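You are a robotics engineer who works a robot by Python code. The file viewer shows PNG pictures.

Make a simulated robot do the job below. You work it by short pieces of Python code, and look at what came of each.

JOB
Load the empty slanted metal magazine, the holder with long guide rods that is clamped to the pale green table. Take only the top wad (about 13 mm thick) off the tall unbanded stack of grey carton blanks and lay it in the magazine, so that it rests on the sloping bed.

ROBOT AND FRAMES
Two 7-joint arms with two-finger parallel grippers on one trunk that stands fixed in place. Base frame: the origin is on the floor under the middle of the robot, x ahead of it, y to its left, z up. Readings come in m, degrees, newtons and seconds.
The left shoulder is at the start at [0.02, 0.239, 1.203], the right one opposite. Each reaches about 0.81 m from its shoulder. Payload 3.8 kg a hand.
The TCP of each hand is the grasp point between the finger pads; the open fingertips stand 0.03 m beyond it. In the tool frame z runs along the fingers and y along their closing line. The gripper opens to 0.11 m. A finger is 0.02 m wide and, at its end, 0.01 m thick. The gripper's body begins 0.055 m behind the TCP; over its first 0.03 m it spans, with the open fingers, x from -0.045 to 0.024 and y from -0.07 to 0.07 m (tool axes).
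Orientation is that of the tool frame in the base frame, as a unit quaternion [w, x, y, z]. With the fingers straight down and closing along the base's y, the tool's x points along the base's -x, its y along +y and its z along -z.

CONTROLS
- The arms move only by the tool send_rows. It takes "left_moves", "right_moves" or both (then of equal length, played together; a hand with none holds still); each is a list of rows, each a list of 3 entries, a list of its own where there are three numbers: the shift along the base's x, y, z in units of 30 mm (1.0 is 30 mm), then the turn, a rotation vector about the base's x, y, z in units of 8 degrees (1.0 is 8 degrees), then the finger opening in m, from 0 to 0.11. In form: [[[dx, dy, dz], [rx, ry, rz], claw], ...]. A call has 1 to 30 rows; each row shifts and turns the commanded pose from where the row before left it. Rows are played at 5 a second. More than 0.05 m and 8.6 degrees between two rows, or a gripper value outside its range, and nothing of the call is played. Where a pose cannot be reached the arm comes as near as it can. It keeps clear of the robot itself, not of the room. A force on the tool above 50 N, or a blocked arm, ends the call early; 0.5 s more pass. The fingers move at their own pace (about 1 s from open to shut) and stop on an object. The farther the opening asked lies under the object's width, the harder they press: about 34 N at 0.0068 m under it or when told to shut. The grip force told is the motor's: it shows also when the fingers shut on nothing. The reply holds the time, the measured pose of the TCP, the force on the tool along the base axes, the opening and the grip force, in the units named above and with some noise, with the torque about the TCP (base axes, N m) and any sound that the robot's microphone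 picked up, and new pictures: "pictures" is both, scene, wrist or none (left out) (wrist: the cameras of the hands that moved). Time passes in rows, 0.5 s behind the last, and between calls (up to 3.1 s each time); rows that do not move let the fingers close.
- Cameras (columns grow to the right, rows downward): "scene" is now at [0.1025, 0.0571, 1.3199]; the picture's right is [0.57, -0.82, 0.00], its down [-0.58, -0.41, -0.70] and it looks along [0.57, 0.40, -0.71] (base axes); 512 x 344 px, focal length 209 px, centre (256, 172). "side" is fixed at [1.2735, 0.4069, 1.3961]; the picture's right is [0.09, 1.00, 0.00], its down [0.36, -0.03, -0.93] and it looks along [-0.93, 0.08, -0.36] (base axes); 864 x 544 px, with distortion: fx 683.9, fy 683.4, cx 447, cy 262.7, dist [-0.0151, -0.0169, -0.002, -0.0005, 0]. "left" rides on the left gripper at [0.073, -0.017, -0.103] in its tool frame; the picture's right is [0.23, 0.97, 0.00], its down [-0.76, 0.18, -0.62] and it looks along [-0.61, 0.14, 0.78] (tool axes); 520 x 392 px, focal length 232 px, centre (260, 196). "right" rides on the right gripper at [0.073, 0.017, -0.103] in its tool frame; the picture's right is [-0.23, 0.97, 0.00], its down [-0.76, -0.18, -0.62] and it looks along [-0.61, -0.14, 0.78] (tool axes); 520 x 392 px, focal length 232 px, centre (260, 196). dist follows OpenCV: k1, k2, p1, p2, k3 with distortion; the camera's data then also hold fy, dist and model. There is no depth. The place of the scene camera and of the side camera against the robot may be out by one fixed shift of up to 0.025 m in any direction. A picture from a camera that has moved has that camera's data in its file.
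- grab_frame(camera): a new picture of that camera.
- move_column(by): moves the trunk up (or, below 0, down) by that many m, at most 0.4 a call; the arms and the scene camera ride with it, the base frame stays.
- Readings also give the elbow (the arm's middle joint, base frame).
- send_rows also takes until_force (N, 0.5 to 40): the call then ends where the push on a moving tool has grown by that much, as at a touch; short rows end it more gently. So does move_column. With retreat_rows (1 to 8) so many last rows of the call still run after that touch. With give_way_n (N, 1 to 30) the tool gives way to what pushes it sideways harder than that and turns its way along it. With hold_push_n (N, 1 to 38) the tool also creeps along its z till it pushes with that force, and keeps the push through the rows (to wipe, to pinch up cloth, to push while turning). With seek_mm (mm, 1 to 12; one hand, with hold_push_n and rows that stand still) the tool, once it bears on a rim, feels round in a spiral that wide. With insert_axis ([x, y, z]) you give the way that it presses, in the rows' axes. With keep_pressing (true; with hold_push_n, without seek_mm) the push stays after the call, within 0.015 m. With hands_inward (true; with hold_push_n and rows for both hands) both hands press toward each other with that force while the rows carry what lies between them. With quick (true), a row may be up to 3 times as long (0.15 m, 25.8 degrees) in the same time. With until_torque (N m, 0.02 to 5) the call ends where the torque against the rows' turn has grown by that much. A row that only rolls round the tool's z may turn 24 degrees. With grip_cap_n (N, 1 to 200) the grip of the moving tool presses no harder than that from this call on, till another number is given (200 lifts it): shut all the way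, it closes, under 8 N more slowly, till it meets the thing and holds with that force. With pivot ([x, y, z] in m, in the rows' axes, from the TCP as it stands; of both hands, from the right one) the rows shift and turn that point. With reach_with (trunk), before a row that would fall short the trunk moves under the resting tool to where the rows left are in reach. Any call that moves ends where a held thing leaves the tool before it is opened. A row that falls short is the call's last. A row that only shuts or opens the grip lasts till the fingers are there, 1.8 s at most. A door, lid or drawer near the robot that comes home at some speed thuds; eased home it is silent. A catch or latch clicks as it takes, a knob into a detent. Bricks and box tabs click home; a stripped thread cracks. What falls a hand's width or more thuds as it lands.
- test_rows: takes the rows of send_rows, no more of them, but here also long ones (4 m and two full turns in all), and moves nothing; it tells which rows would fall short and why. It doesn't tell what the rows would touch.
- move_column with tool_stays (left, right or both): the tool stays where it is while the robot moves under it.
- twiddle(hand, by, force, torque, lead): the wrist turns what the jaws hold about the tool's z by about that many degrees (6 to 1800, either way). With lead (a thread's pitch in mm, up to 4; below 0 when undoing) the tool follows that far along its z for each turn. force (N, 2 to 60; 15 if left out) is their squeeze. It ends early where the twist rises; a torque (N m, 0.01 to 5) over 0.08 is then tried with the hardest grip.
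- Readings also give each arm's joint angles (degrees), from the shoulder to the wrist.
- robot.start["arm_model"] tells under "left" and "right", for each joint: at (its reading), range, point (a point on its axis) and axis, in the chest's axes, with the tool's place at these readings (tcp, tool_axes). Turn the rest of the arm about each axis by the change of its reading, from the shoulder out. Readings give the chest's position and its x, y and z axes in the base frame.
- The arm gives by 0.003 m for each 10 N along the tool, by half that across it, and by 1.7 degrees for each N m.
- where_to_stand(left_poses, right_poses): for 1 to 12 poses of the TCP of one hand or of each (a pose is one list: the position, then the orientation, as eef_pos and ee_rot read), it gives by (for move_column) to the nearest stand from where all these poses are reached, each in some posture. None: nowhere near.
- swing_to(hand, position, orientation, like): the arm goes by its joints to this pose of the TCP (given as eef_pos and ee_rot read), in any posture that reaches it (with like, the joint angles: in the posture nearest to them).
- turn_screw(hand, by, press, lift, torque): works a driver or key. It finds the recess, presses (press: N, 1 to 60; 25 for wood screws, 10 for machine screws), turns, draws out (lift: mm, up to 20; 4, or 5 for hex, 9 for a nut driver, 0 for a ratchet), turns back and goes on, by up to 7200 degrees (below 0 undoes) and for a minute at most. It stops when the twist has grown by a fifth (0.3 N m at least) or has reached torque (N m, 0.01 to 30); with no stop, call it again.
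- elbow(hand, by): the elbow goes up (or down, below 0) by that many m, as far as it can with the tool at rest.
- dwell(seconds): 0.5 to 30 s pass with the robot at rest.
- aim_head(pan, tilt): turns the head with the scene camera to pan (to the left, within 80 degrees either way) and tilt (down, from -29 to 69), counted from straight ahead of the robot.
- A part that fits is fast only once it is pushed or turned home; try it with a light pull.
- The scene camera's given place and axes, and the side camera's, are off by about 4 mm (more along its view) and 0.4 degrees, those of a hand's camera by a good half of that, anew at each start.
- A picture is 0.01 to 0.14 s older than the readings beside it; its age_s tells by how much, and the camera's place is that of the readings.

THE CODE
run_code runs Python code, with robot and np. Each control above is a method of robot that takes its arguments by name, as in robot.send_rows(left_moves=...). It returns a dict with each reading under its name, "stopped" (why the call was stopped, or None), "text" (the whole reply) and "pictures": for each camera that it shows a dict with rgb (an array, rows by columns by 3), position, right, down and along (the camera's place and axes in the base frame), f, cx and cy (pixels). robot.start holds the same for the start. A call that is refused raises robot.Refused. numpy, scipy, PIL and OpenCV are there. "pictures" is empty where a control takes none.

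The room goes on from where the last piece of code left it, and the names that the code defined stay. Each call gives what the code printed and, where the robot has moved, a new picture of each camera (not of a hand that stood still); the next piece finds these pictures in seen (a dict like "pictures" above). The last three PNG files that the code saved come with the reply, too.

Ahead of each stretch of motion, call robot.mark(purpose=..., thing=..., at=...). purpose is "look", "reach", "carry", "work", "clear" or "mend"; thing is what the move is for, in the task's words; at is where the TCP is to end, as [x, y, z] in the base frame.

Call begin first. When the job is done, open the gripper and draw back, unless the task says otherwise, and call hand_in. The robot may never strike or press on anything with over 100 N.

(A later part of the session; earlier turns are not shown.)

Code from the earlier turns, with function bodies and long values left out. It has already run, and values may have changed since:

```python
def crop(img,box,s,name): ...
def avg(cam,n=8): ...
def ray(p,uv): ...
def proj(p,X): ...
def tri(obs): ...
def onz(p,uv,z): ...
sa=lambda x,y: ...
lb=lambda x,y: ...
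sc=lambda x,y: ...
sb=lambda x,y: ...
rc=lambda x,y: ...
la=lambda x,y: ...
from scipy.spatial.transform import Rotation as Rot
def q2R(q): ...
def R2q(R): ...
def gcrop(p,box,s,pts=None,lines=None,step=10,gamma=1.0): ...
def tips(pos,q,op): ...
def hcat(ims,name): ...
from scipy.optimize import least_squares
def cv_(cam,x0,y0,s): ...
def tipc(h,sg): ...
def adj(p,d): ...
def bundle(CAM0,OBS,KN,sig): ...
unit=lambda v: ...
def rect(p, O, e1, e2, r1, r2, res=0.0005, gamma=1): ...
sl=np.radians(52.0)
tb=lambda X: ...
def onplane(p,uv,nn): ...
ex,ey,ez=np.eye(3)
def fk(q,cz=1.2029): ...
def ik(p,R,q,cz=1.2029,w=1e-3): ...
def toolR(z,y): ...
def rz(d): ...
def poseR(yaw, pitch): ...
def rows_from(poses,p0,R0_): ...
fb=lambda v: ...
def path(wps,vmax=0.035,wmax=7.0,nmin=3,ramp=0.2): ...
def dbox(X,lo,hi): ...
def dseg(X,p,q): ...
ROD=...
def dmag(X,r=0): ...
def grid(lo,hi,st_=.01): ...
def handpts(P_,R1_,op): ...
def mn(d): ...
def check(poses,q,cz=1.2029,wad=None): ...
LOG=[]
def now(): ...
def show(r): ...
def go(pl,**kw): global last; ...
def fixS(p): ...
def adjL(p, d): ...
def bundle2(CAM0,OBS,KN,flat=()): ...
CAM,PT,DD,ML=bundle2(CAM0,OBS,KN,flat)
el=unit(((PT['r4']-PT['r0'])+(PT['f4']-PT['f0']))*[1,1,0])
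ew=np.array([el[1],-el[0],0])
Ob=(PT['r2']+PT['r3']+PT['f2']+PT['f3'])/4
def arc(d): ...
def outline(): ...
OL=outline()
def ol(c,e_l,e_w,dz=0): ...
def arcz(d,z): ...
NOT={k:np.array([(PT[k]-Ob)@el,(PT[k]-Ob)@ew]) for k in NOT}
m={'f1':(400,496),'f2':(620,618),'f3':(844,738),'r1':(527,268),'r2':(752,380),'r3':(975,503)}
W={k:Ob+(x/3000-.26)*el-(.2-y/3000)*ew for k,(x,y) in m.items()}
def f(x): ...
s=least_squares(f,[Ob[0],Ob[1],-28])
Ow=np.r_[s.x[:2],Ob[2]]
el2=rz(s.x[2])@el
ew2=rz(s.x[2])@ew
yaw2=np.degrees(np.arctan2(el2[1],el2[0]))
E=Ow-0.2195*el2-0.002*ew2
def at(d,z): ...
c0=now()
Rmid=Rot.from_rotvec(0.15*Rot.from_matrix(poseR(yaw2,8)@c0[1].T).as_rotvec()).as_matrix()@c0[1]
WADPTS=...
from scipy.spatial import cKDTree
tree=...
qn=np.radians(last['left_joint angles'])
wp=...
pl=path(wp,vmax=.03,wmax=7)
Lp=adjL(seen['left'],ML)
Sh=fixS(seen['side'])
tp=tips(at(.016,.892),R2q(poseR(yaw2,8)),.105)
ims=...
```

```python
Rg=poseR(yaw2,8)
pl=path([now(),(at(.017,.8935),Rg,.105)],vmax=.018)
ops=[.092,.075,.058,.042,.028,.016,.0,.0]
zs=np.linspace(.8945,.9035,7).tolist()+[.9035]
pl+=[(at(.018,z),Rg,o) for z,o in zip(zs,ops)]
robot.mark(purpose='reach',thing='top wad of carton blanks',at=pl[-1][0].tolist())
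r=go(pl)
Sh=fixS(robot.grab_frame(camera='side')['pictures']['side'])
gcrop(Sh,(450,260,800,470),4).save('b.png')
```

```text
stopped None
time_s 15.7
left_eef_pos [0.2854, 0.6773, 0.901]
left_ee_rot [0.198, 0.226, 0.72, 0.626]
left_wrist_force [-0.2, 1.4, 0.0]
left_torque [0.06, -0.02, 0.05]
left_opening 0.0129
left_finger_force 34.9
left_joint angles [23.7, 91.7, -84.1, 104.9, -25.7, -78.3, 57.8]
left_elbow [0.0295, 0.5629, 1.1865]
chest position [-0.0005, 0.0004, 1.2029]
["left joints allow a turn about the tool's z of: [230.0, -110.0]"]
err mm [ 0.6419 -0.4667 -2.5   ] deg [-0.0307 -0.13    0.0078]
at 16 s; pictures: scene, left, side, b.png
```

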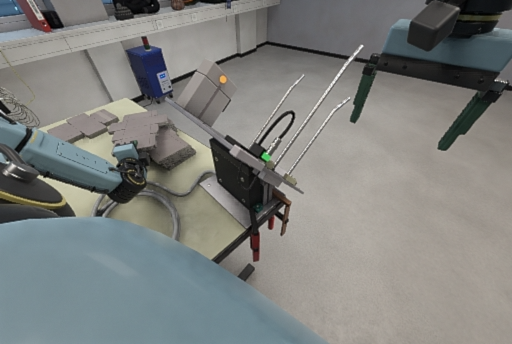

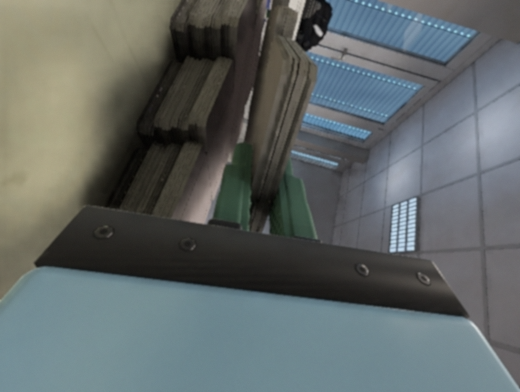

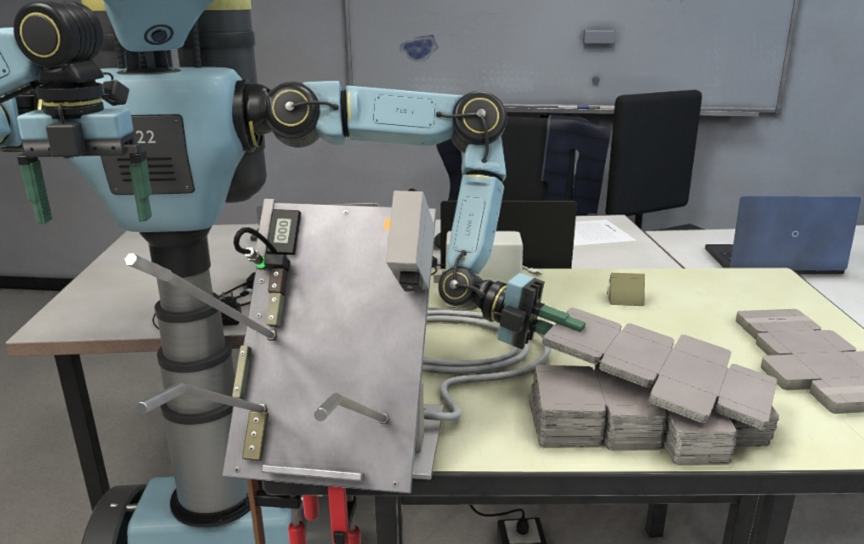

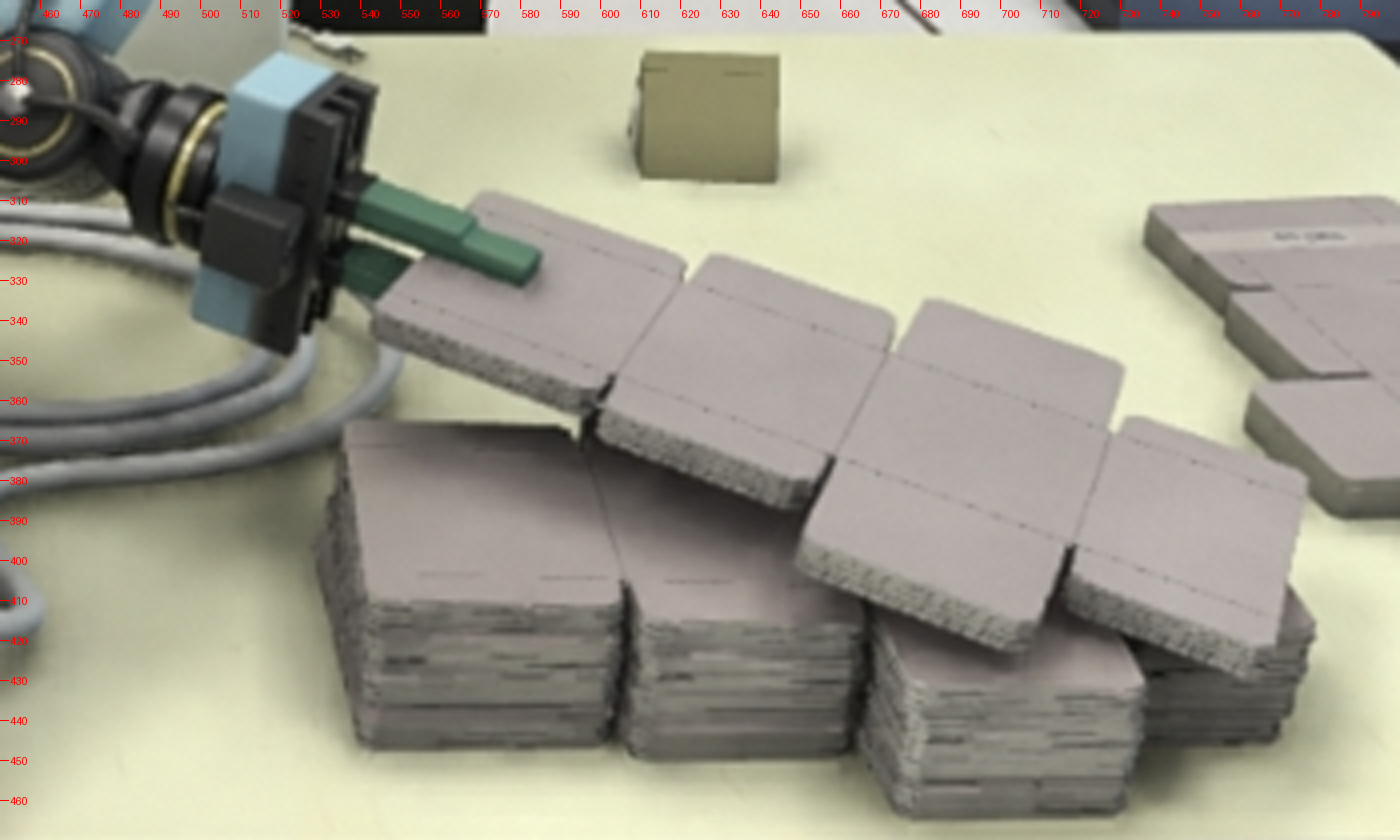

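```python
# bed frame from the latest fit
a=PT['c_br']-PT['c_bl'];a[2]=0;a=unit(a);h=np.array([a[1],-a[0],0])
u=-h*np.cos(sl)+ez*np.sin(sl); n=h*np.sin(sl)+ez*np.cos(sl);O=PT['c_bl'].copy();B=np.stack([a,u,n],1)
for k in ['sc_bl','sc_br','s1','rodA','rodB','rodC','tipA','tipB','tipC','bendB','bendC','bar1','bar2','bx3']: print(k,np.round(tb(PT[k])*1000,1))
Rpl=toolR(-u,n)
WT=np.stack([-WADPTS[:,1]-.002,WADPTS[:,2]+.0065,WADPTS[:,0]+.2015],1)
c0=now()
uT=.1385+.2015
wp=[c0,(c0[0]+[0,0,.05],poseR(55,8),0),(np.array([.33,.66,1.13]),poseR(45,18),0),(np.array([.48,.55,1.27]),poseR(15,38),0),(fb([.22,uT-.006,.355]),Rpl,0),(fb([.15,uT-.008,.352]),Rpl,0)]
pl=path(wp,vmax=.04,wmax=7);print(len(pl))
check(pl,np.radians(last['left_joint angles']),wad=WT)
Rt=Rot.from_rotvec(-a*np.radians(-3)).as_matrix()@Rpl;print(Rt[:,2]@n)
rest=[(fb([.129,uT,.3]),Rpl,0),(fb([.129,uT,.15]),Rpl,0),(fb([.129,uT-.004,.028]),Rpl,0),(fb([.129,uT+.03,.032]),Rpl,.02),(fb([.129,uT+.06,.032]),Rpl,.02),(fb([.129,uT+.09,.07]),Rpl,.05)]
print(robot.test_rows(left_moves=rows_from(pl[1::2]+rest,*c0[:2]))['text'])
```

```text
sc_bl [19.   9.5  1.8]
sc_br [229.3   9.6   1.6]
s1 [ 14.8 215.4   1.7]
rodA [ 38.8 188.5   4.6]
rodB [42.5 89.9  6. ]
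rodC [206.6  89.1   1.7]
tipA [ 37.7 188.  357.3]
tipB [ 39.1  65.  294.4]
tipC [212.9  70.1 310.9]
bendB [ 45.9  88.3 234.3]
bendC [207.7  91.4 246.5]
bar1 [59.4 18.1 20.9]
bar2 [188.8  19.1  21.6]
bx3 [212.9 267.7 117.4]
25
[0.285 0.678 0.907] q [ 24  93 -84 106 -25 -78  57] e0.000 | fing under 0.182 z0.892 | body under 0.110 z0.846 | arm under 0.087 | wad under 0.179 z0.858
[0.285 0.678 0.919] q [ 24  94 -83 108 -25 -78  56] e0.000 | fing under 0.181 z0.904 | body under 0.109 z0.858 | arm under 0.087 | wad under 0.178 z0.869
[0.285 0.678 0.939] q [ 25  97 -82 111 -24 -77  55] e0.000 | fing under 0.179 z0.923 | body under 0.107 z0.877 | arm under 0.088 | wad under 0.177 z0.889
[0.285 0.678 0.966] q [ 26 101 -81 114 -22 -76  53] e0.000 | fing under 0.178 z0.951 | body under 0.105 z0.905 | arm under 0.093 | wad under 0.177 z0.916
[0.289 0.676 1.001] q [ 27 107 -78 118 -19 -72  50] e0.000 | fing under 0.182 z0.986 | body under 0.101 z0.941 | arm under 0.108 | wad plate 0.173 z0.946
[0.297 0.673 1.039] q [ 29 113 -74 122 -14 -66  46] e0.000 | fing plate 0.172 z1.024 | body plate 0.105 z0.981 | arm plate 0.102 | wad plate 0.158 z0.973
[0.309 0.669 1.077] q [ 29 118 -68 124  -7 -58  42] e0.000 | fing plate 0.160 z1.060 | body plate 0.098 z1.022 | arm plate 0.090 | wad plate 0.146 z0.997
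[0.322 0.663 1.113] q [ 27 124 -61 124   1 -50  37] e0.000 | fing plate 0.149 z1.095 | body plate 0.089 z1.061 | arm plate 0.090 | wad plate 0.138 z1.017
[0.339 0.655 1.147] q [ 24 129 -53 123  10 -41  33] e0.000 | fing plate 0.146 z1.128 | body plate 0.081 z1.100 | arm plate 0.098 | wad plate 0.135 z1.036
[0.36  0.642 1.177] q [ 17 135 -46 120  18 -31  31] e0.000 | fing plate 0.147 z1.156 | body plate 0.079 z1.134 | arm plate 0.111 | wad box 0.131 z1.049
[0.384 0.626 1.204] q [ 10 141 -40 116  25 -20  30] e0.000 | fing plate 0.154 z1.182 | body plate 0.087 z1.166 | arm plate 0.126 | wad box 0.122 z1.059
[0.409 0.608 1.227] q [  5 147 -37 112  37 -10  23] e0.000 | fing box 0.155 z1.204 | body box 0.098 z1.194 | arm plate 0.145 | wad box 0.112 z1.066
[0.436 0.587 1.247] q [ 11 136 -25 106  89 -22 -39] e0.000 | fing box 0.144 z1.223 | body box 0.096 z1.219 | arm box 0.151 | wad box 0.109 z1.071
[0.463 0.565 1.263] q [  7 130 -14 100 101 -31 -55] e0.000 | fing box 0.136 z1.238 | body box 0.091 z1.240 | arm box 0.151 | wad box 0.112 z1.073
[0.492 0.54  1.273] q [  0 128  -3  95 109 -36 -65] e0.000 | fing box 0.132 z1.247 | body box 0.088 z1.254 | arm box 0.150 | wad box 0.121 z1.071
[0.521 0.515 1.28 ] q [ -9 129   7  88 116 -41 -75] e0.000 | fing box 0.138 z1.253 | body box 0.092 z1.264 | arm box 0.152 | wad C 0.106 z1.066
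[0.55  0.489 1.286] q [-19 131  17  80 124 -45 -83] e0.000 | fing box 0.151 z1.257 | body box 0.105 z1.274 | arm box 0.159 | wad C 0.070 z1.060
[0.578 0.462 1.29 ] q [-28 135  24  71 130 -50 -91] e0.000 | fing box 0.171 z1.261 | body box 0.123 z1.283 | arm box 0.171 | wad C 0.046 z1.055
[0.603 0.432 1.294] q [-35 139  30  63 135 -55 -97] e0.000 | fing box 0.193 z1.265 | body box 0.143 z1.291 | arm box 0.187 | wad C 0.019 z1.051
[0.621 0.398 1.297] q [ -40  144   34   57  139  -58 -100] e0.000 | fing box 0.213 z1.267 | body box 0.161 z1.296 | arm plate 0.200 | wad C 0.028 z1.048
[0.626 0.363 1.297] q [-40 147  34  59 139 -57 -97] e0.000 | fing A 0.195 z1.267 | body box 0.170 z1.298 | arm plate 0.199 | wad C 0.035 z1.047
[0.621 0.336 1.296] q [-39 147  36  64 135 -56 -91] e0.000 | fing A 0.173 z1.266 | body box 0.170 z1.297 | arm plate 0.201 | wad C 0.035 z1.046
[0.615 0.318 1.295] q [-38 147  37  67 132 -55 -87] e0.000 | fing A 0.158 z1.265 | body box 0.170 z1.295 | arm plate 0.202 | wad A 0.021 z1.045
[0.611 0.307 1.294] q [-37 147  38  70 131 -54 -84] e0.000 | fing A 0.150 z1.264 | body box 0.170 z1.294 | arm plate 0.203 | wad A 0.014 z1.044
[0.61  0.303 1.294] q [-37 147  38  70 130 -54 -83] e0.000 | fing A 0.148 z1.264 | body box 0.170 z1.294 | arm plate 0.203 | wad A 0.013 z1.044
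-0.052335956242943876
left hand would fall short: row 17 (row 17: joint 4 at its end (1 is at the shoulder); short by 0.01 m and 0.0 degrees; another posture of the arm reaches the last pose; with reach_with the robot looks for a place from which the rows are in reach)
at 16 s; pictures: scene, side
```

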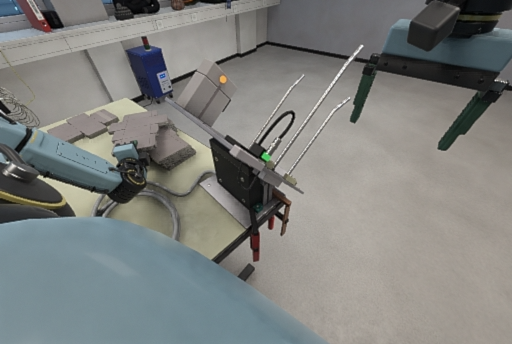

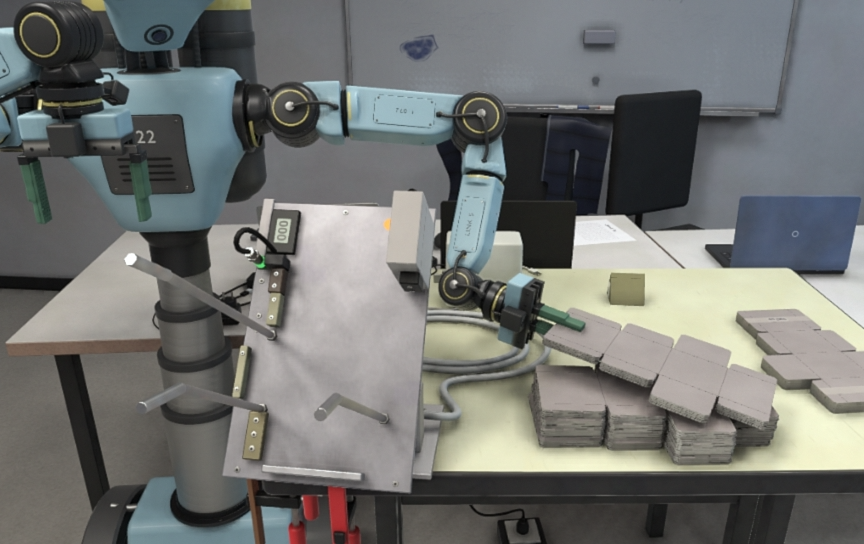

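```python
def jp(pl,q,cz=1.2029):
    out=[q]
    for P_,R1_,_ in pl: q=ik(P_,R1_,q,cz)[0];out.append(q)
    return np.degrees(np.array(out))
qn=np.radians(last['left_joint angles'])
for nm,mid in {'a':[(np.array([.36,.66,1.10]),poseR(42,30),0),(np.array([.50,.56,1.25]),poseR(12,47),0)],
 'b':[(np.array([.38,.64,1.09]),poseR(38,30),0),(np.array([.53,.55,1.24]),poseR(5,47),0)],
 'c':[(np.array([.39,.66,1.08]),poseR(45,28),0),(np.array([.53,.55,1.23]),poseR(15,48),0)]}.items():
    wp=[c0,(c0[0]+[0.002,0,.05],poseR(55,11),0)]+mid+[(fb([.30,uT-.004,.365]),Rpl,0),(fb([.2,uT-.008,.36]),Rpl,0)]
    pl=path(wp,vmax=.04,wmax=7);Q=jp(pl,qn);print(nm,len(pl),np.abs(np.diff(Q,axis=0)).max(0),Q[:,5].max(),Q[:,1].max())
    if nm=='b': check(pl,qn,wad=WT);plb=pl;wpb=wp
```

```text
a 24 [13.4511 10.4406 52.8576 18.6394 47.8866 13.4213 59.1568] -9.965144084815776 146.9999999998813
b 23 [17.2095 10.7494 68.9071 17.6408 59.7028 15.2689 33.8142] 80.0626878257995 146.99999999999997
[0.285 0.678 0.908] q [ 24  93 -84 106 -25 -78  57] e0.000 | fing under 0.182 z0.892 | body under 0.110 z0.846 | arm under 0.087 | wad under 0.179 z0.857
[0.285 0.678 0.921] q [ 25  95 -83 108 -24 -77  56] e0.000 | fing under 0.180 z0.905 | body under 0.109 z0.860 | arm under 0.086 | wad under 0.178 z0.866
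[0.286 0.678 0.943] q [ 26  99 -82 112 -21 -75  54] e0.000 | fing under 0.178 z0.927 | body under 0.106 z0.883 | arm under 0.088 | wad under 0.177 z0.881
[0.29  0.677 0.972] q [ 27 104 -79 116 -17 -70  50] e0.000 | fing under 0.177 z0.956 | body under 0.100 z0.916 | arm under 0.098 | wad under 0.177 z0.897
[0.307 0.671 1.006] q [ 28 109 -73 119  -9 -61  43] e0.000 | fing plate 0.178 z0.988 | body under 0.094 z0.956 | arm plate 0.099 | wad plate 0.162 z0.907
[0.331 0.661 1.036] q [ 28 113 -65 120   0 -52  35] e0.000 | fing plate 0.158 z1.016 | body plate 0.089 z0.992 | arm plate 0.075 | wad plate 0.143 z0.912
[0.357 0.65  1.064] q [ 24 116 -55 118  12 -43  26] e0.000 | fing plate 0.140 z1.042 | body plate 0.072 z1.026 | arm plate 0.063 | wad plate 0.130 z0.918
[0.382 0.639 1.093] q [ 16 121 -45 116  24 -35  18] e0.000 | fing plate 0.130 z1.069 | body plate 0.055 z1.060 | arm plate 0.065 | wad box 0.121 z0.930
[0.407 0.627 1.122] q [  6 128 -36 112  34 -24  14] e0.000 | fing plate 0.128 z1.097 | body plate 0.049 z1.093 | arm plate 0.076 | wad box 0.112 z0.943
[0.432 0.613 1.15 ] q [ -5 139 -33 107  42 -10  14] e0.000 | fing box 0.130 z1.124 | body plate 0.062 z1.126 | arm plate 0.097 | wad box 0.101 z0.957
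[0.457 0.598 1.177] q [-11 147 -32 101  13   4  48] e0.000 | fing box 0.129 z1.150 | body box 0.074 z1.157 | arm box 0.111 | wad box 0.090 z0.970
[0.483 0.582 1.202] q [-13 147 -27  94  -1  15  60] e0.000 | fing box 0.127 z1.174 | body box 0.074 z1.187 | arm box 0.118 | wad box 0.091 z0.984
[0.51  0.564 1.225] q [-16 147 -21  85  -3  25  60] e0.000 | fing box 0.131 z1.197 | body box 0.075 z1.215 | arm box 0.129 | wad box 0.105 z0.997
[0.538 0.545 1.245] q [-21 147 -15  76  -4  35  60] e0.000 | fing box 0.143 z1.217 | body box 0.085 z1.239 | arm box 0.144 | wad C 0.101 z1.011
[0.569 0.527 1.264] q [-27 147  -8  66  -5  43  60] e0.000 | fing box 0.164 z1.234 | body box 0.105 z1.259 | arm box 0.162 | wad C 0.075 z1.023
[0.6   0.508 1.28 ] q [-35 147   2  52  -9  53  60] e0.000 | fing box 0.189 z1.251 | body box 0.131 z1.278 | arm box 0.185 | wad C 0.054 z1.036
[0.629 0.486 1.295] q [-47 147  21  35 -20  65  61] e0.000 | fing box 0.216 z1.265 | body box 0.158 z1.294 | arm plate 0.185 | wad C 0.041 z1.047
[0.649 0.454 1.305] q [-64 147  90  21 -80  80  67] e0.000 | fing box 0.235 z1.275 | body box 0.178 z1.305 | arm plate 0.150 | wad C 0.049 z1.055
[0.648 0.416 1.305] q [-63 143  89  37 -81  79  78] e0.000 | fing box 0.236 z1.275 | body box 0.182 z1.305 | arm plate 0.153 | wad C 0.047 z1.054
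[0.641 0.386 1.303] q [-63 140  88  47 -82  77  86] e0.000 | fing A 0.216 z1.273 | body box 0.181 z1.303 | arm plate 0.156 | wad C 0.046 z1.053
[0.634 0.366 1.301] q [-63 139  88  54 -83  77  92] e0.000 | fing A 0.198 z1.271 | body box 0.178 z1.301 | arm plate 0.158 | wad C 0.043 z1.051
[0.629 0.355 1.299] q [-62 138  87  58 -84  76  95] e0.000 | fing A 0.188 z1.270 | body box 0.175 z1.300 | arm plate 0.160 | wad C 0.040 z1.049
[0.627 0.351 1.299] q [-62 138  87  60 -84  76  96] e0.000 | fing A 0.185 z1.269 | body box 0.174 z1.299 | arm plate 0.160 | wad C 0.039 z1.049
c 23 [13.8406  7.7907 45.2323 18.0908 33.7441 12.9094 14.7447] -44.37738582154415 146.99999999995174
at 16 s; pictures: none, as the robot has not moved
```

```python
wp=[c0,(c0[0]+[0.002,0,.05],poseR(55,9),0),(np.array([.33,.675,1.04]),poseR(51,16),0),(np.array([.385,.655,1.13]),poseR(45,24),0)]
pl=path(wp,vmax=.036,wmax=6)
check(pl,qn,wad=WT)
robot.mark(purpose='carry',thing='top wad of carton blanks',at=fb([.127,uT-.004,.028]).tolist())
r=go(pl)
Sh=fixS(robot.grab_frame(camera='side')['pictures']['side'])
def wadlines(P_,R1_,d=np.zeros(6),top=(0,)):
    out=[]
    for dz in top:
        X=np.stack([-OL[:,1]-.002,np.full(len(OL),.0065+dz),OL[:,0]+.2015],1)
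        X=Rot.from_rotvec(d[3:]).apply(X)+d[:3];out.append(P_+X@R1_.T)
    return out
def meas(r): return np.array(r['left_eef_pos']),q2R(r['left_ee_rot'])
gcrop(Sh,(500,120,864,380),4,lines=wadlines(*meas(r))).save('b.png')
```

```text
[0.285 0.678 0.913] q [ 24  93 -84 107 -25 -78  57] e0.000 | fing under 0.181 z0.898 | body under 0.109 z0.852 | arm under 0.087 | wad under 0.179 z0.863
[0.286 0.678 0.943] q [ 25  98 -82 111 -23 -76  54] e0.000 | fing under 0.178 z0.927 | body under 0.107 z0.882 | arm under 0.088 | wad under 0.177 z0.889
[0.293 0.678 0.977] q [ 27 103 -79 115 -19 -72  51] e0.000 | fing under 0.178 z0.962 | body under 0.101 z0.918 | arm under 0.095 | wad under 0.178 z0.915
[0.31  0.677 1.008] q [ 29 107 -74 118 -13 -66  45] e0.000 | fing plate 0.182 z0.992 | body under 0.096 z0.952 | arm plate 0.101 | wad plate 0.168 z0.932
[0.329 0.675 1.038] q [ 30 110 -68 118  -5 -60  38] e0.000 | fing plate 0.169 z1.020 | body plate 0.096 z0.986 | arm plate 0.078 | wad plate 0.159 z0.947
[0.346 0.672 1.069] q [ 29 113 -61 118   4 -54  30] e0.000 | fing plate 0.158 z1.050 | body plate 0.085 z1.020 | arm plate 0.065 | wad plate 0.154 z0.964
[0.364 0.665 1.098] q [ 27 115 -53 118  14 -50  22] e0.000 | fing plate 0.147 z1.078 | body plate 0.070 z1.053 | arm plate 0.063 | wad box 0.150 z0.980
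[0.38  0.658 1.122] q [ 25 116 -46 116  23 -48  15] e0.000 | fing plate 0.144 z1.101 | body plate 0.056 z1.080 | arm plate 0.069 | wad box 0.145 z0.993
[0.385 0.655 1.13 ] q [ 24 117 -44 116  26 -47  13] e0.000 | fing plate 0.143 z1.109 | body plate 0.053 z1.088 | arm plate 0.073 | wad box 0.143 z0.997
stopped None
time_s 18.0
left_eef_pos [0.3858, 0.6529, 1.1279]
left_ee_rot [0.207, 0.322, 0.781, 0.493]
left_wrist_force [-0.3, 0.0, -4.4]
left_torque [-0.5, 0.53, 0.02]
left_opening 0.0129
left_finger_force 34.1
left_joint angles [29.6, 114.1, -46.1, 115.7, 29.4, -48.5, 6.9]
left_elbow [-0.0189, 0.5419, 1.3118]
chest position [0.0009, 0.0004, 1.2039]
["left joints allow a turn about the tool's z of: [240.0, -190.0]"]
err mm [ 0.8 -2.1 -2.1] deg [-1.1824  0.7092 -0.0278]
at 18 s; pictures: scene, left, side, b.png
```

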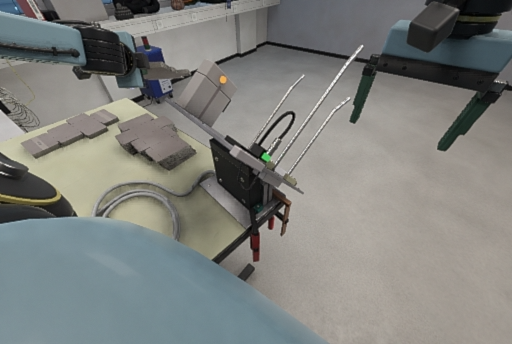

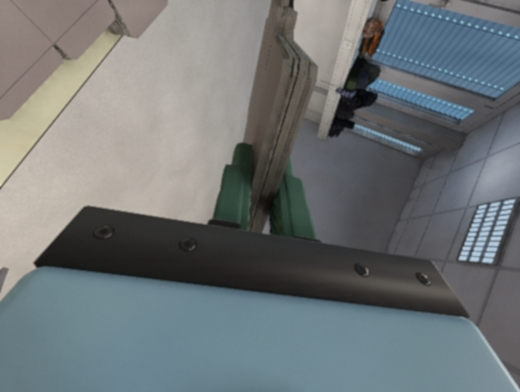

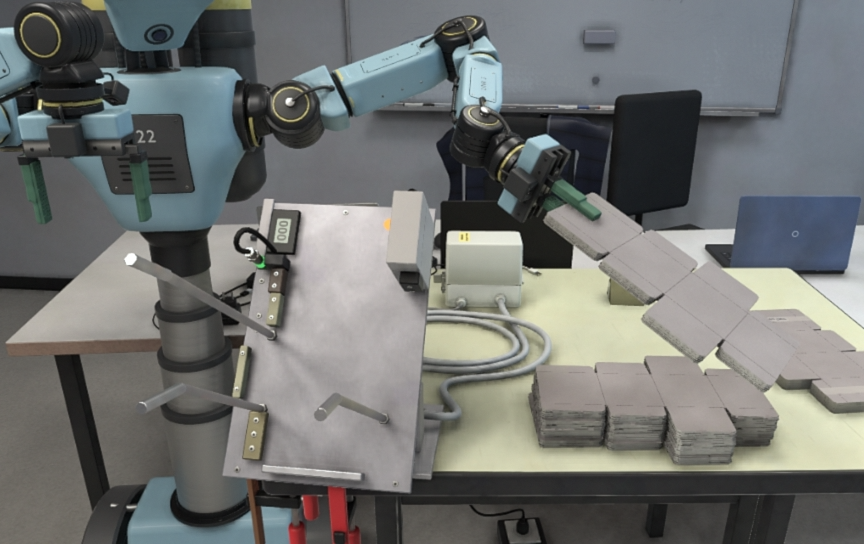

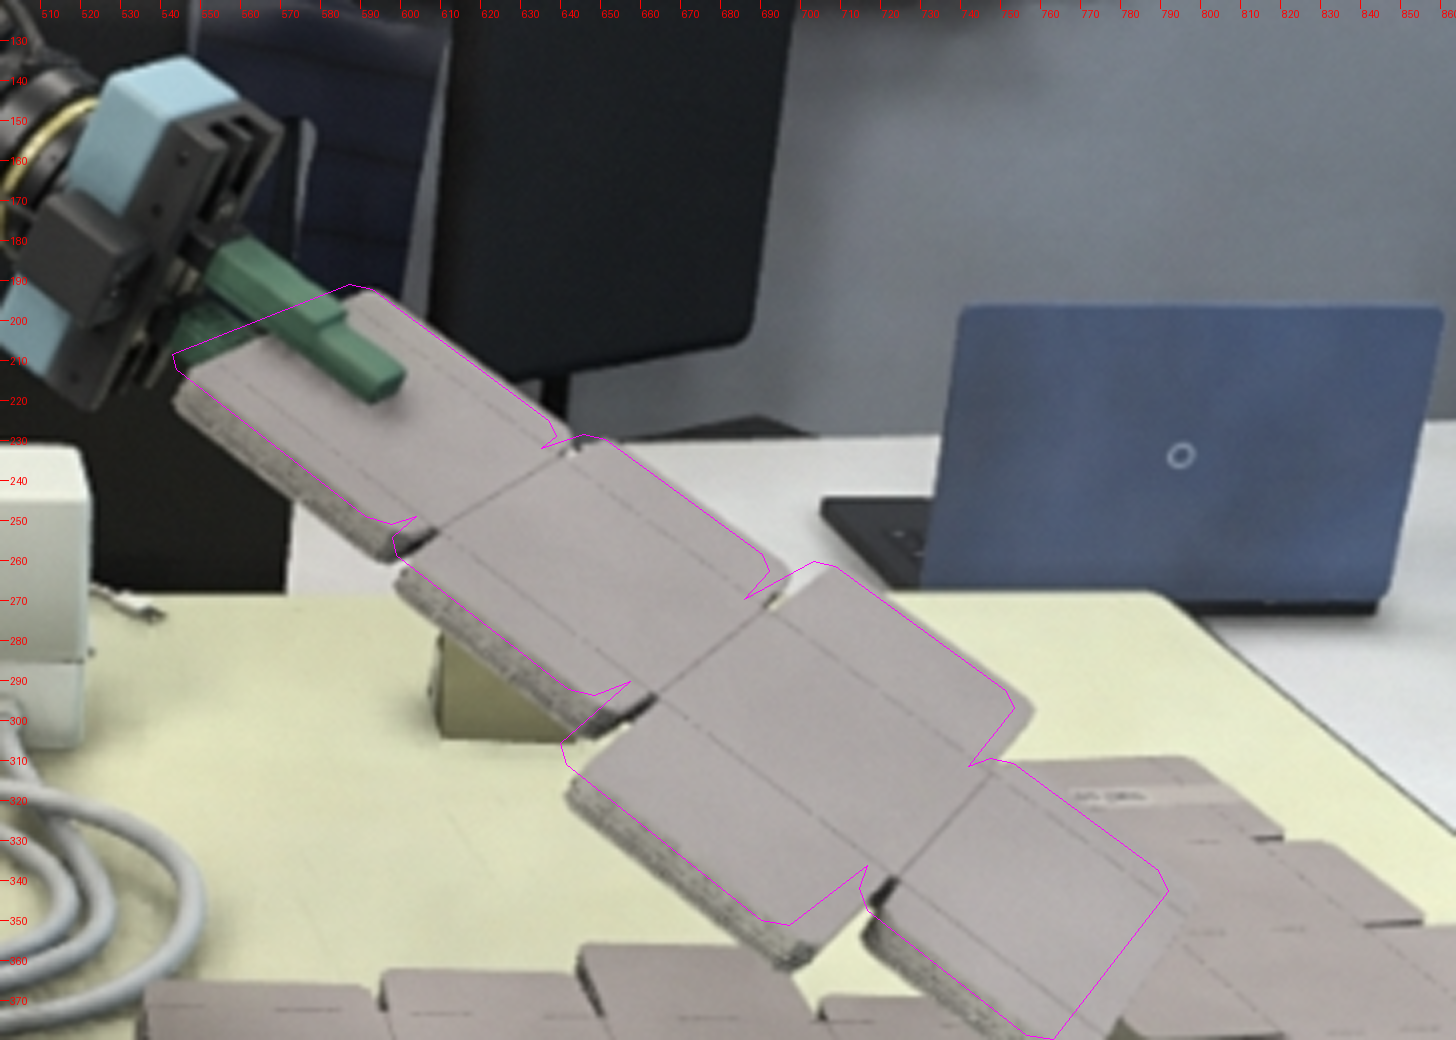

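```python
def fitwad(r,Sh,obs,free=(0,2,4)):
    P_,R1_=meas(r)
    def model(x):
        d=np.zeros(6);d[list(free)]=x;return d
    def f(x):
        d=model(x);out=[]
        for k,uv in obs.items():
            l,w=NOT[k];X=Rot.from_rotvec(d[3:]).apply([-w-.002,.0065,l+.2015])+d[:3];out+=list(proj(Sh,P_+R1_@X)[0]-uv)
        return np.array(out)
    s=least_squares(f,np.zeros(len(free)),x_scale=.01);d=model(s.x);print('mm',d[:3]*1000,'deg',np.degrees(d[3:]),'res',np.round(s.fun,1));return d
g=lambda x,y:np.array([500+x/4,120+y/4])
ob={'f1':g(438,528),'f2':g(656,693),'f3':g(898,878),'r1':g(568,454),'r2':g(768,609),'r3':g(990,778)}
dW=fitwad(last,Sh,ob);fitwad(last,Sh,ob,(0,2,3,4,5))
i1=dict(LOG[-2]['pictures']['left']);i2=dict(LOG[-1]['pictures']['left'])
hcat([gcrop(i1,(205,0,335,240),4,gamma=.7),gcrop(i2,(205,0,335,240),4,gamma=.7),gcrop(adjL(i2,ML),(205,0,335,240),4,gamma=.7,lines=wadlines(*meas(last),dW,(0,-.013)))],'a.png')
```

```text
mm [5.2438 0.     7.4971] deg [ 0.    -0.167  0.   ] res [ 0.4 -0.2  0.1  0.2 -0.8 -0.4 -0.7  1.2  0.1  0.1  0.8 -0.6]
mm [6.5778 0.     7.1904] deg [0.3767 0.0799 0.1926] res [ 0.7 -0.2  0.2  0.3 -1.  -0.1 -0.6  0.9  0.1  0.   0.4 -0.6]
at 18 s; pictures: a.png
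```

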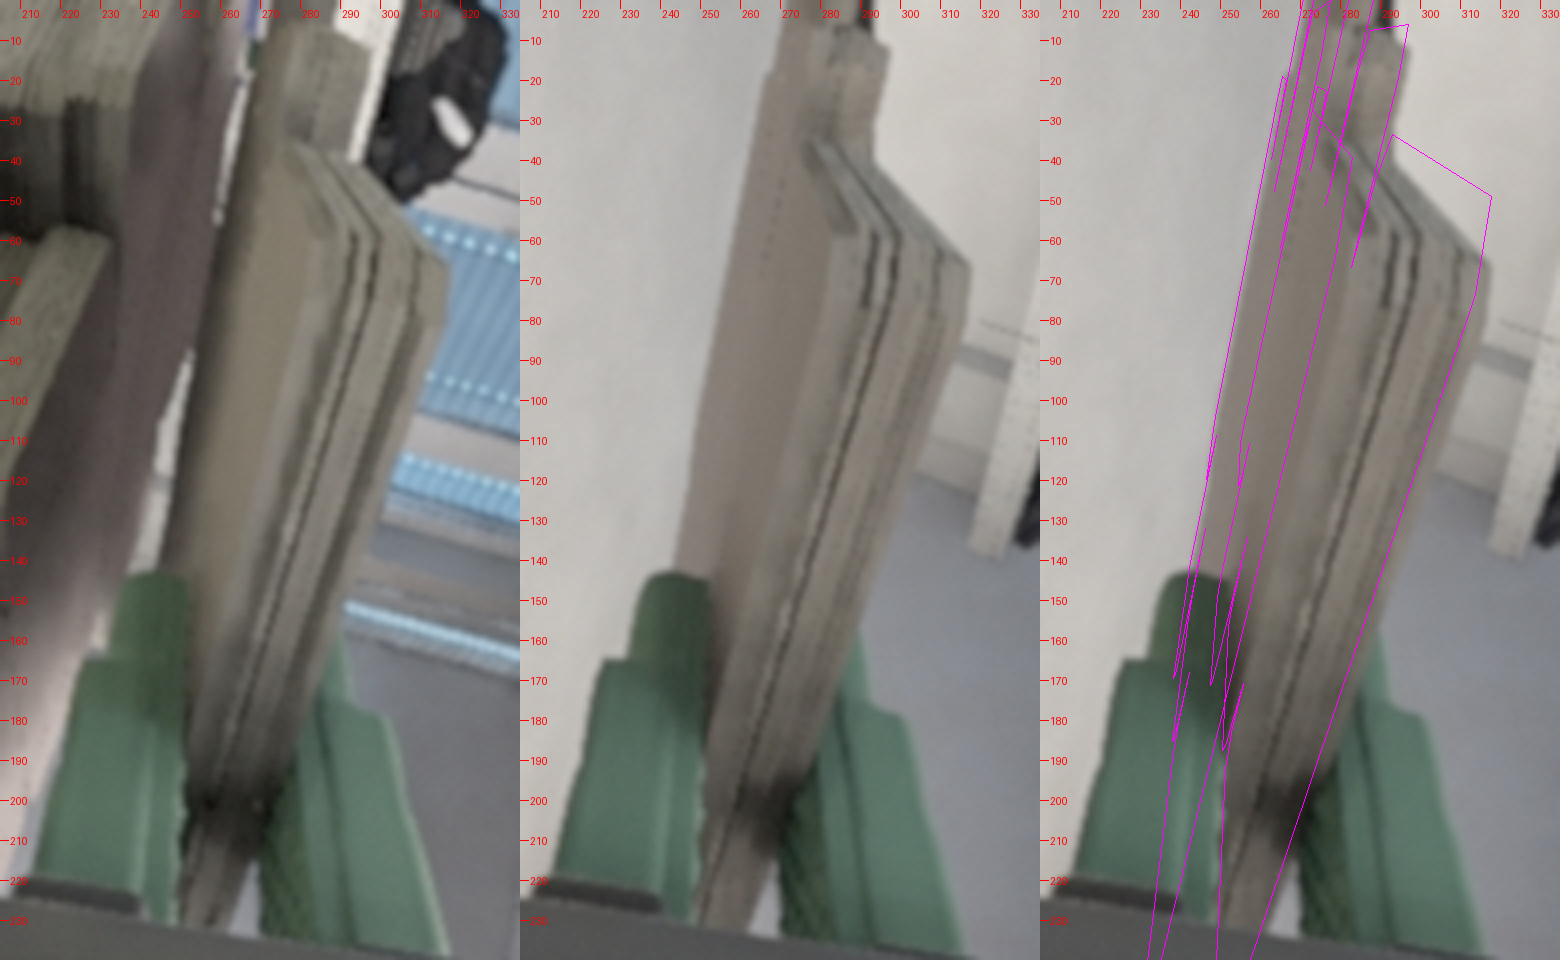

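```python
WT=np.stack([-WADPTS[:,1]+.002,WADPTS[:,2]+.0065,WADPTS[:,0]+.209],1)
uT=.1385+.209
c0=now();qn=np.radians(last['left_joint angles'])
def ikf(p,R,q,cz=1.2029):
    for _ in range(6):
        P_,R1_,pts,ax=fk(q,cz);e=np.r_[p-P_,0.3*Rot.from_matrix(R@R1_.T).as_rotvec()]
        J=np.vstack([np.cross(ax,P_-pts).T,0.3*ax.T]);q=q+J.T@np.linalg.solve(J@J.T+1e-6*np.eye(6),e)
        if np.linalg.norm(e)<1e-4:break
    return q
rng=np.random.default_rng(0);res=[]
Pent=fb([.17,uT-.008,.352])
WS=WT[::23]
for it in range(160):
    m1=(np.array([rng.uniform(.44,.53),rng.uniform(.5,.6),rng.uniform(1.22,1.3)]),poseR(rng.uniform(15,45),rng.uniform(22,45)),0)
    m2=(np.array([rng.uniform(.55,.61),rng.uniform(.38,.46),rng.uniform(1.29,1.33)]),poseR(rng.uniform(-10,20),rng.uniform(40,52)),0)
    pl=path([c0,m1,m2,(Pent,Rpl,0)],vmax=.04,wmax=7);q=qn.copy();Q=[q];cl=1
    for P_,R1_,_ in pl:
        q=ikf(P_,R1_,q);Q.append(q);dm=dmag(P_+WS@R1_.T);dm.pop('A');cl=min(cl,min(dm.values()))
    Q=np.degrees(np.array(Q));d=np.diff(Q,axis=0)
    res.append(((d**2).sum()*len(pl)/1e3+(0 if cl>.026 else 1e3)+5*max(0,Q[:,1].max()-140),cl,np.abs(d).max(),Q[-1],m1,m2))
res.sort(key=lambda x:x[0])
for x in res[:4]: print(x[0],x[1],x[2],np.round(x[3]),x[4][0],x[4][1][:,2],x[5][0],x[5][1][:,2])
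pl=path([c0,res[0][4],res[0][5],(Pent,Rpl,0)],vmax=.036,wmax=6.5)
check(pl,qn,wad=WT)
print(robot.test_rows(left_moves=rows_from(pl,*c0[:2]))['text'])
```

```text
57.05532151708145 0.03050990368716096 18.070433689135356 [-43. 141.  53.  68. 118. -62. -82.] [0.4743 0.543  1.2591] [ 0.5496  0.5362 -0.6407] [0.5685 0.4016 1.3245] [ 0.6647  0.1961 -0.7209]
57.69702077834275 0.03050990368716096 18.498002647637954 [-43. 141.  52.  68. 119. -61. -82.] [0.4807 0.5395 1.2386] [ 0.6355  0.487  -0.5991] [0.5935 0.3866 1.3041] [ 0.7023  0.0688 -0.7086]
57.88224451429461 0.030248389897973193 10.740260034862501 [-40. 143.  46.  68. 124. -59. -84.] [0.4867 0.5613 1.2902] [ 0.7435  0.4315 -0.5108] [0.5654 0.4045 1.3124] [ 0.683   0.1685 -0.7107]
57.91787198492849 0.030509903687160906 10.681725528924868 [-40. 143.  46.  68. 124. -59. -84.] [0.4746 0.5107 1.2637] [ 0.7271  0.3562 -0.5869] [0.551  0.3932 1.3116] [ 0.747   0.1089 -0.6559]
[0.387 0.653 1.133] q [ 30 114 -46 116  29 -49   7] e0.000 | fing plate 0.142 z1.112 | body plate 0.052 z1.092 | arm plate 0.074 | wad box 0.149 z0.995
[0.392 0.647 1.144] q [ 28 114 -42 115  34 -50   3] e0.000 | fing plate 0.140 z1.121 | body plate 0.049 z1.104 | arm plate 0.078 | wad box 0.145 z0.998
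[0.401 0.636 1.16 ] q [ 26 114 -35 114  41 -52  -2] e0.000 | fing plate 0.139 z1.137 | body plate 0.053 z1.124 | arm plate 0.085 | wad box 0.136 z1.004
[0.415 0.62  1.182] q [ 21 113 -24 113  50 -56  -8] e0.000 | fing box 0.134 z1.158 | body box 0.066 z1.150 | arm plate 0.101 | wad box 0.124 z1.011
[0.43  0.601 1.206] q [ 11 115 -11 110  59 -59 -12] e0.000 | fing box 0.127 z1.181 | body box 0.063 z1.179 | arm box 0.105 | wad box 0.114 z1.021
[0.447 0.58  1.228] q [  2 120  -1 107  68 -60 -13] e0.000 | fing box 0.120 z1.202 | body box 0.056 z1.205 | arm box 0.109 | wad box 0.112 z1.031
[0.464 0.557 1.248] q [ -4 125   6 103  75 -61 -15] e0.000 | fing box 0.118 z1.222 | body box 0.059 z1.228 | arm box 0.118 | wad box 0.118 z1.042
[0.481 0.533 1.266] q [-10 130  11  99  81 -62 -17] e0.000 | fing box 0.120 z1.239 | body box 0.075 z1.248 | arm box 0.129 | wad box 0.126 z1.053
[0.499 0.508 1.282] q [-13 133  16  96  86 -62 -20] e0.000 | fing box 0.127 z1.254 | body box 0.092 z1.265 | arm box 0.145 | wad box 0.135 z1.064
[0.517 0.482 1.296] q [-16 135  20  92  91 -61 -26] e0.000 | fing box 0.138 z1.269 | body box 0.109 z1.281 | arm box 0.161 | wad box 0.145 z1.074
[0.535 0.456 1.309] q [-19 137  25  89  95 -60 -32] e0.000 | fing box 0.153 z1.281 | body box 0.124 z1.296 | arm box 0.177 | wad C 0.136 z1.083
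[0.551 0.431 1.319] q [-22 138  29  85 100 -59 -39] e0.000 | fing box 0.170 z1.291 | body box 0.138 z1.308 | arm box 0.191 | wad C 0.101 z1.089
[0.565 0.408 1.324] q [-25 139  33  82 104 -59 -46] e0.000 | fing box 0.185 z1.296 | body box 0.149 z1.315 | arm box 0.201 | wad C 0.079 z1.090
[0.577 0.386 1.324] q [-29 140  37  78 108 -59 -53] e0.000 | fing box 0.197 z1.295 | body box 0.156 z1.317 | arm box 0.208 | wad C 0.056 z1.085
[0.588 0.367 1.322] q [-32 141  40  75 112 -59 -61] e0.000 | fing box 0.207 z1.293 | body box 0.163 z1.317 | arm plate 0.210 | wad C 0.045 z1.079
[0.597 0.35  1.318] q [-35 141  44  72 115 -59 -68] e0.000 | fing A 0.202 z1.289 | body box 0.167 z1.314 | arm plate 0.207 | wad C 0.040 z1.070
[0.604 0.338 1.312] q [-38 142  46  70 118 -60 -75] e0.000 | fing A 0.186 z1.282 | body box 0.169 z1.310 | arm plate 0.204 | wad C 0.036 z1.060
[0.607 0.33  1.306] q [-40 142  48  69 120 -60 -79] e0.000 | fing A 0.176 z1.276 | body box 0.169 z1.305 | arm plate 0.201 | wad C 0.033 z1.052
[0.609 0.325 1.301] q [-41 142  49  68 121 -60 -82] e0.000 | fing A 0.169 z1.272 | body box 0.168 z1.301 | arm plate 0.200 | wad A 0.030 z1.046
[0.609 0.324 1.3  ] q [-42 142  49  68 121 -61 -83] e0.000 | fing A 0.167 z1.270 | body box 0.168 z1.300 | arm plate 0.199 | wad A 0.028 z1.044
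every row is in reach
at 18 s; pictures: scene, side
```

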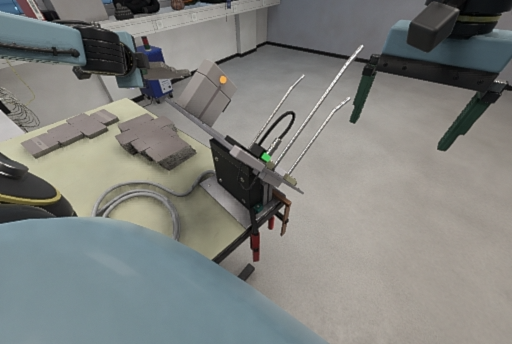

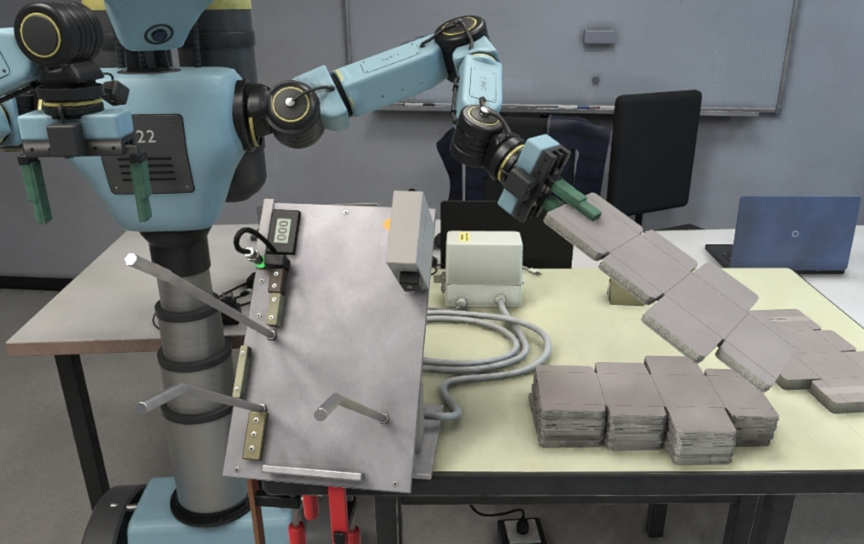

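```python
pl=path([c0,res[2][4],res[2][5],(Pent,Rpl,0)],vmax=.036,wmax=6.5)
print(min(min(dmag(p[0]+WT@p[1].T).values()) for p in pl),min(min(dmag(handpts(*p)[1]).values()) for p in pl))
robot.mark(purpose='carry',thing='top wad of carton blanks',at=fb([.127,uT-.004,.028]).tolist())
r=go(pl)
Sh=fixS(robot.grab_frame(camera='side')['pictures']['side'])
gcrop(Sh,(100,60,460,480),3,lines=wadlines(*meas(r),dW)).save('b.png')
```

```text
0.028179508927808326 0.05327804722246455
stopped None
time_s 23.0
left_eef_pos [0.6097, 0.3232, 1.2999]
left_ee_rot [0.255, 0.738, 0.59, 0.205]
left_wrist_force [0.5, 1.0, -3.9]
left_torque [0.06, 0.43, -0.02]
left_opening 0.0129
left_finger_force 33.9
left_joint angles [-41.7, 141.4, 50.0, 68.6, 120.2, -60.6, -82.3]
left_elbow [0.2096, 0.4197, 1.389]
chest position [-0.0009, 0.0003, 1.2029]
["left joints allow a turn about the tool's z of: [90.0, -260.0]"]
err mm [ 0.2046 -0.664   0.0734] deg [ 0.0503 -0.2162 -0.1613]
at 23 s; pictures: scene, left, side, b.png
```

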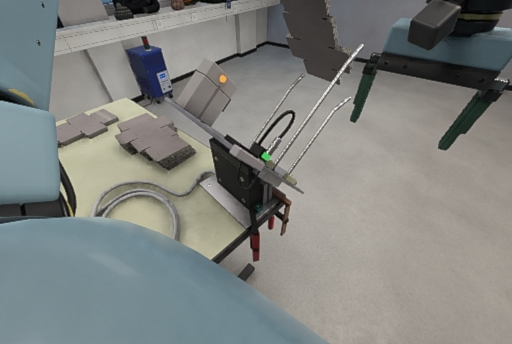

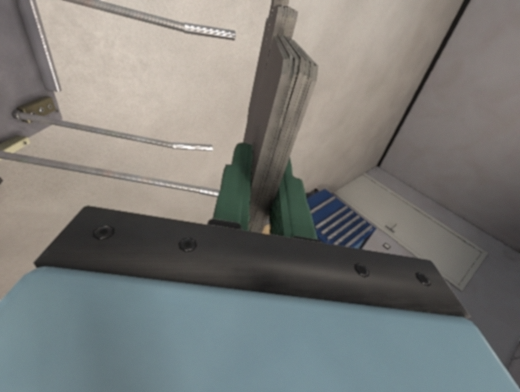

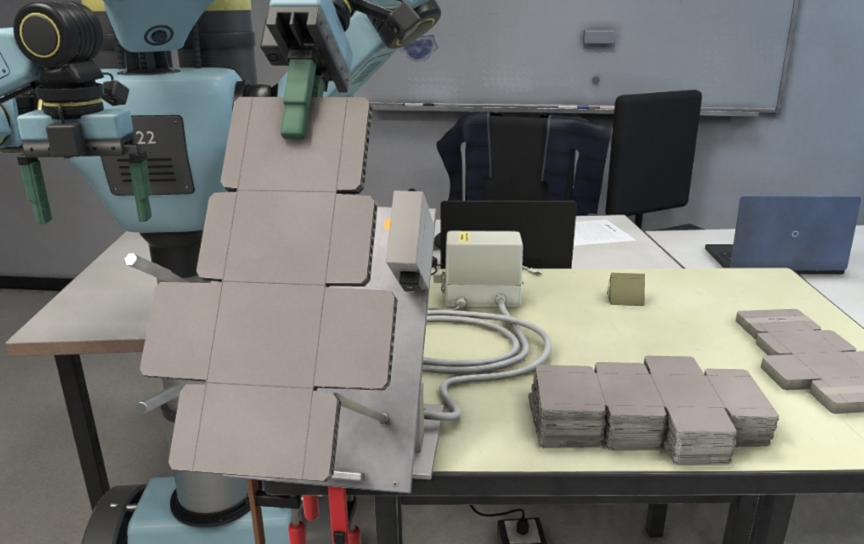

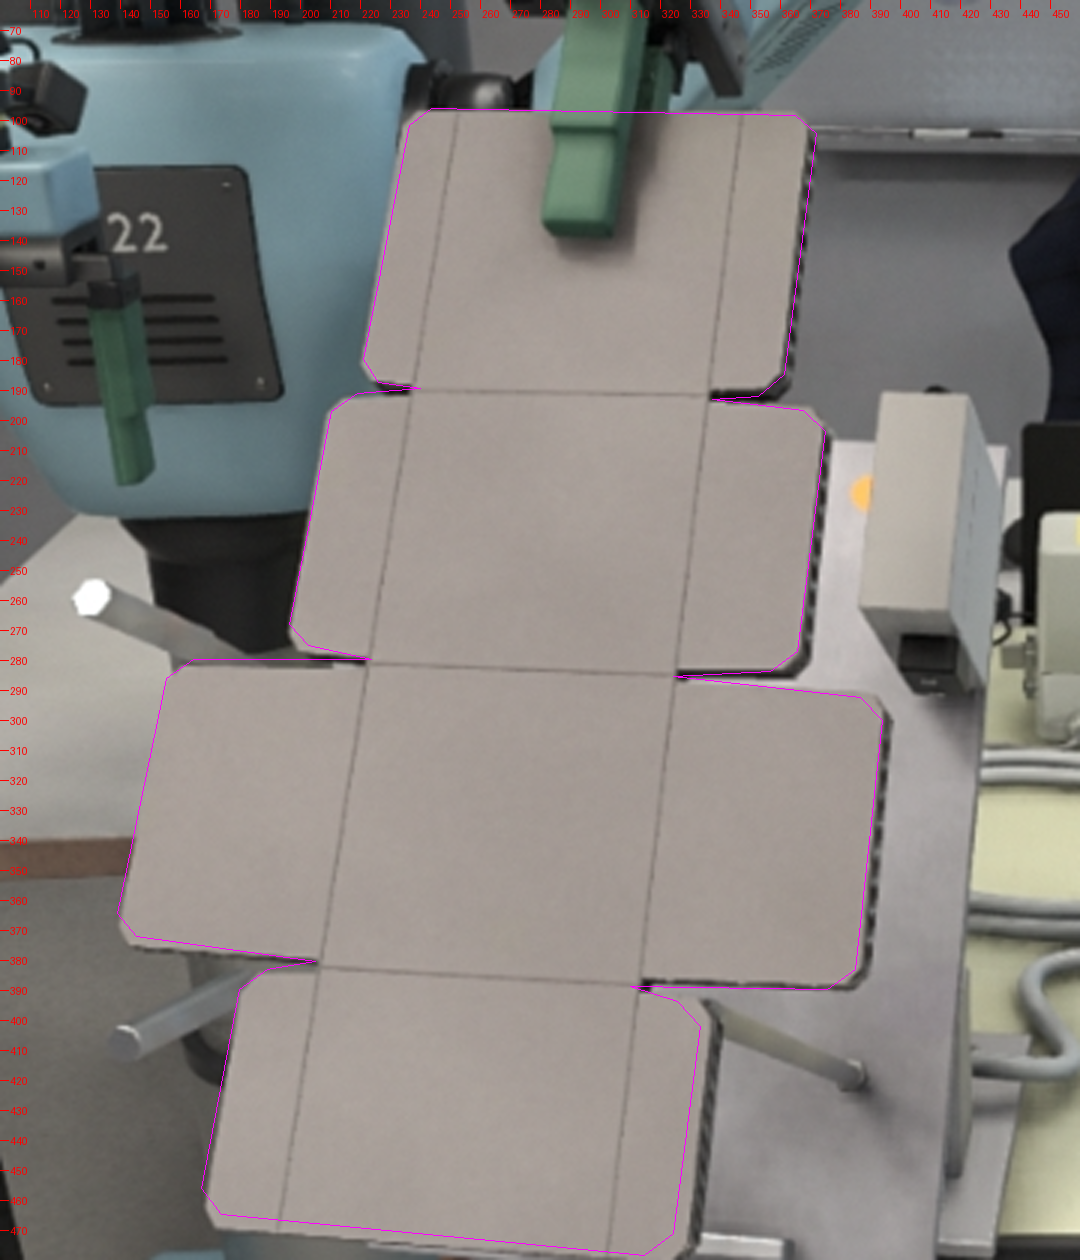

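```python
Pm,Rm=meas(last);print(tb(Pm),np.degrees(Rot.from_matrix(Rm@Rpl.T).as_rotvec())@B)
rect(Sh,O+n*(tb(Pm)[2]+.0065),a,u,(0.0,.31),(0,.39),res=1/3000).save('a.png')
Le=adjL(seen['left'],ML)
rl=[[fb(s_[0]),fb(s_[1])] for v in ROD.values() for s_ in v]
gcrop(Le,(0,0,260,220),5,lines=rl,pts=[PT[k] for k in ['b1','b2','b3','bar1','p2','sc_bl','c_bl']],gamma=.85).save('b.png')
gcrop(CAM['C']|{'rgb':seen['scene']['rgb']},(260,0,380,120),8,lines=rl+wadlines(Pm,Rm,dW,(-.013,))).save('c.png')
```

```text
[0.1694 0.3393 0.3523] [-0.2001 -0.1862 -0.0236]
at 23 s; pictures: a.png, b.png, c.png
```

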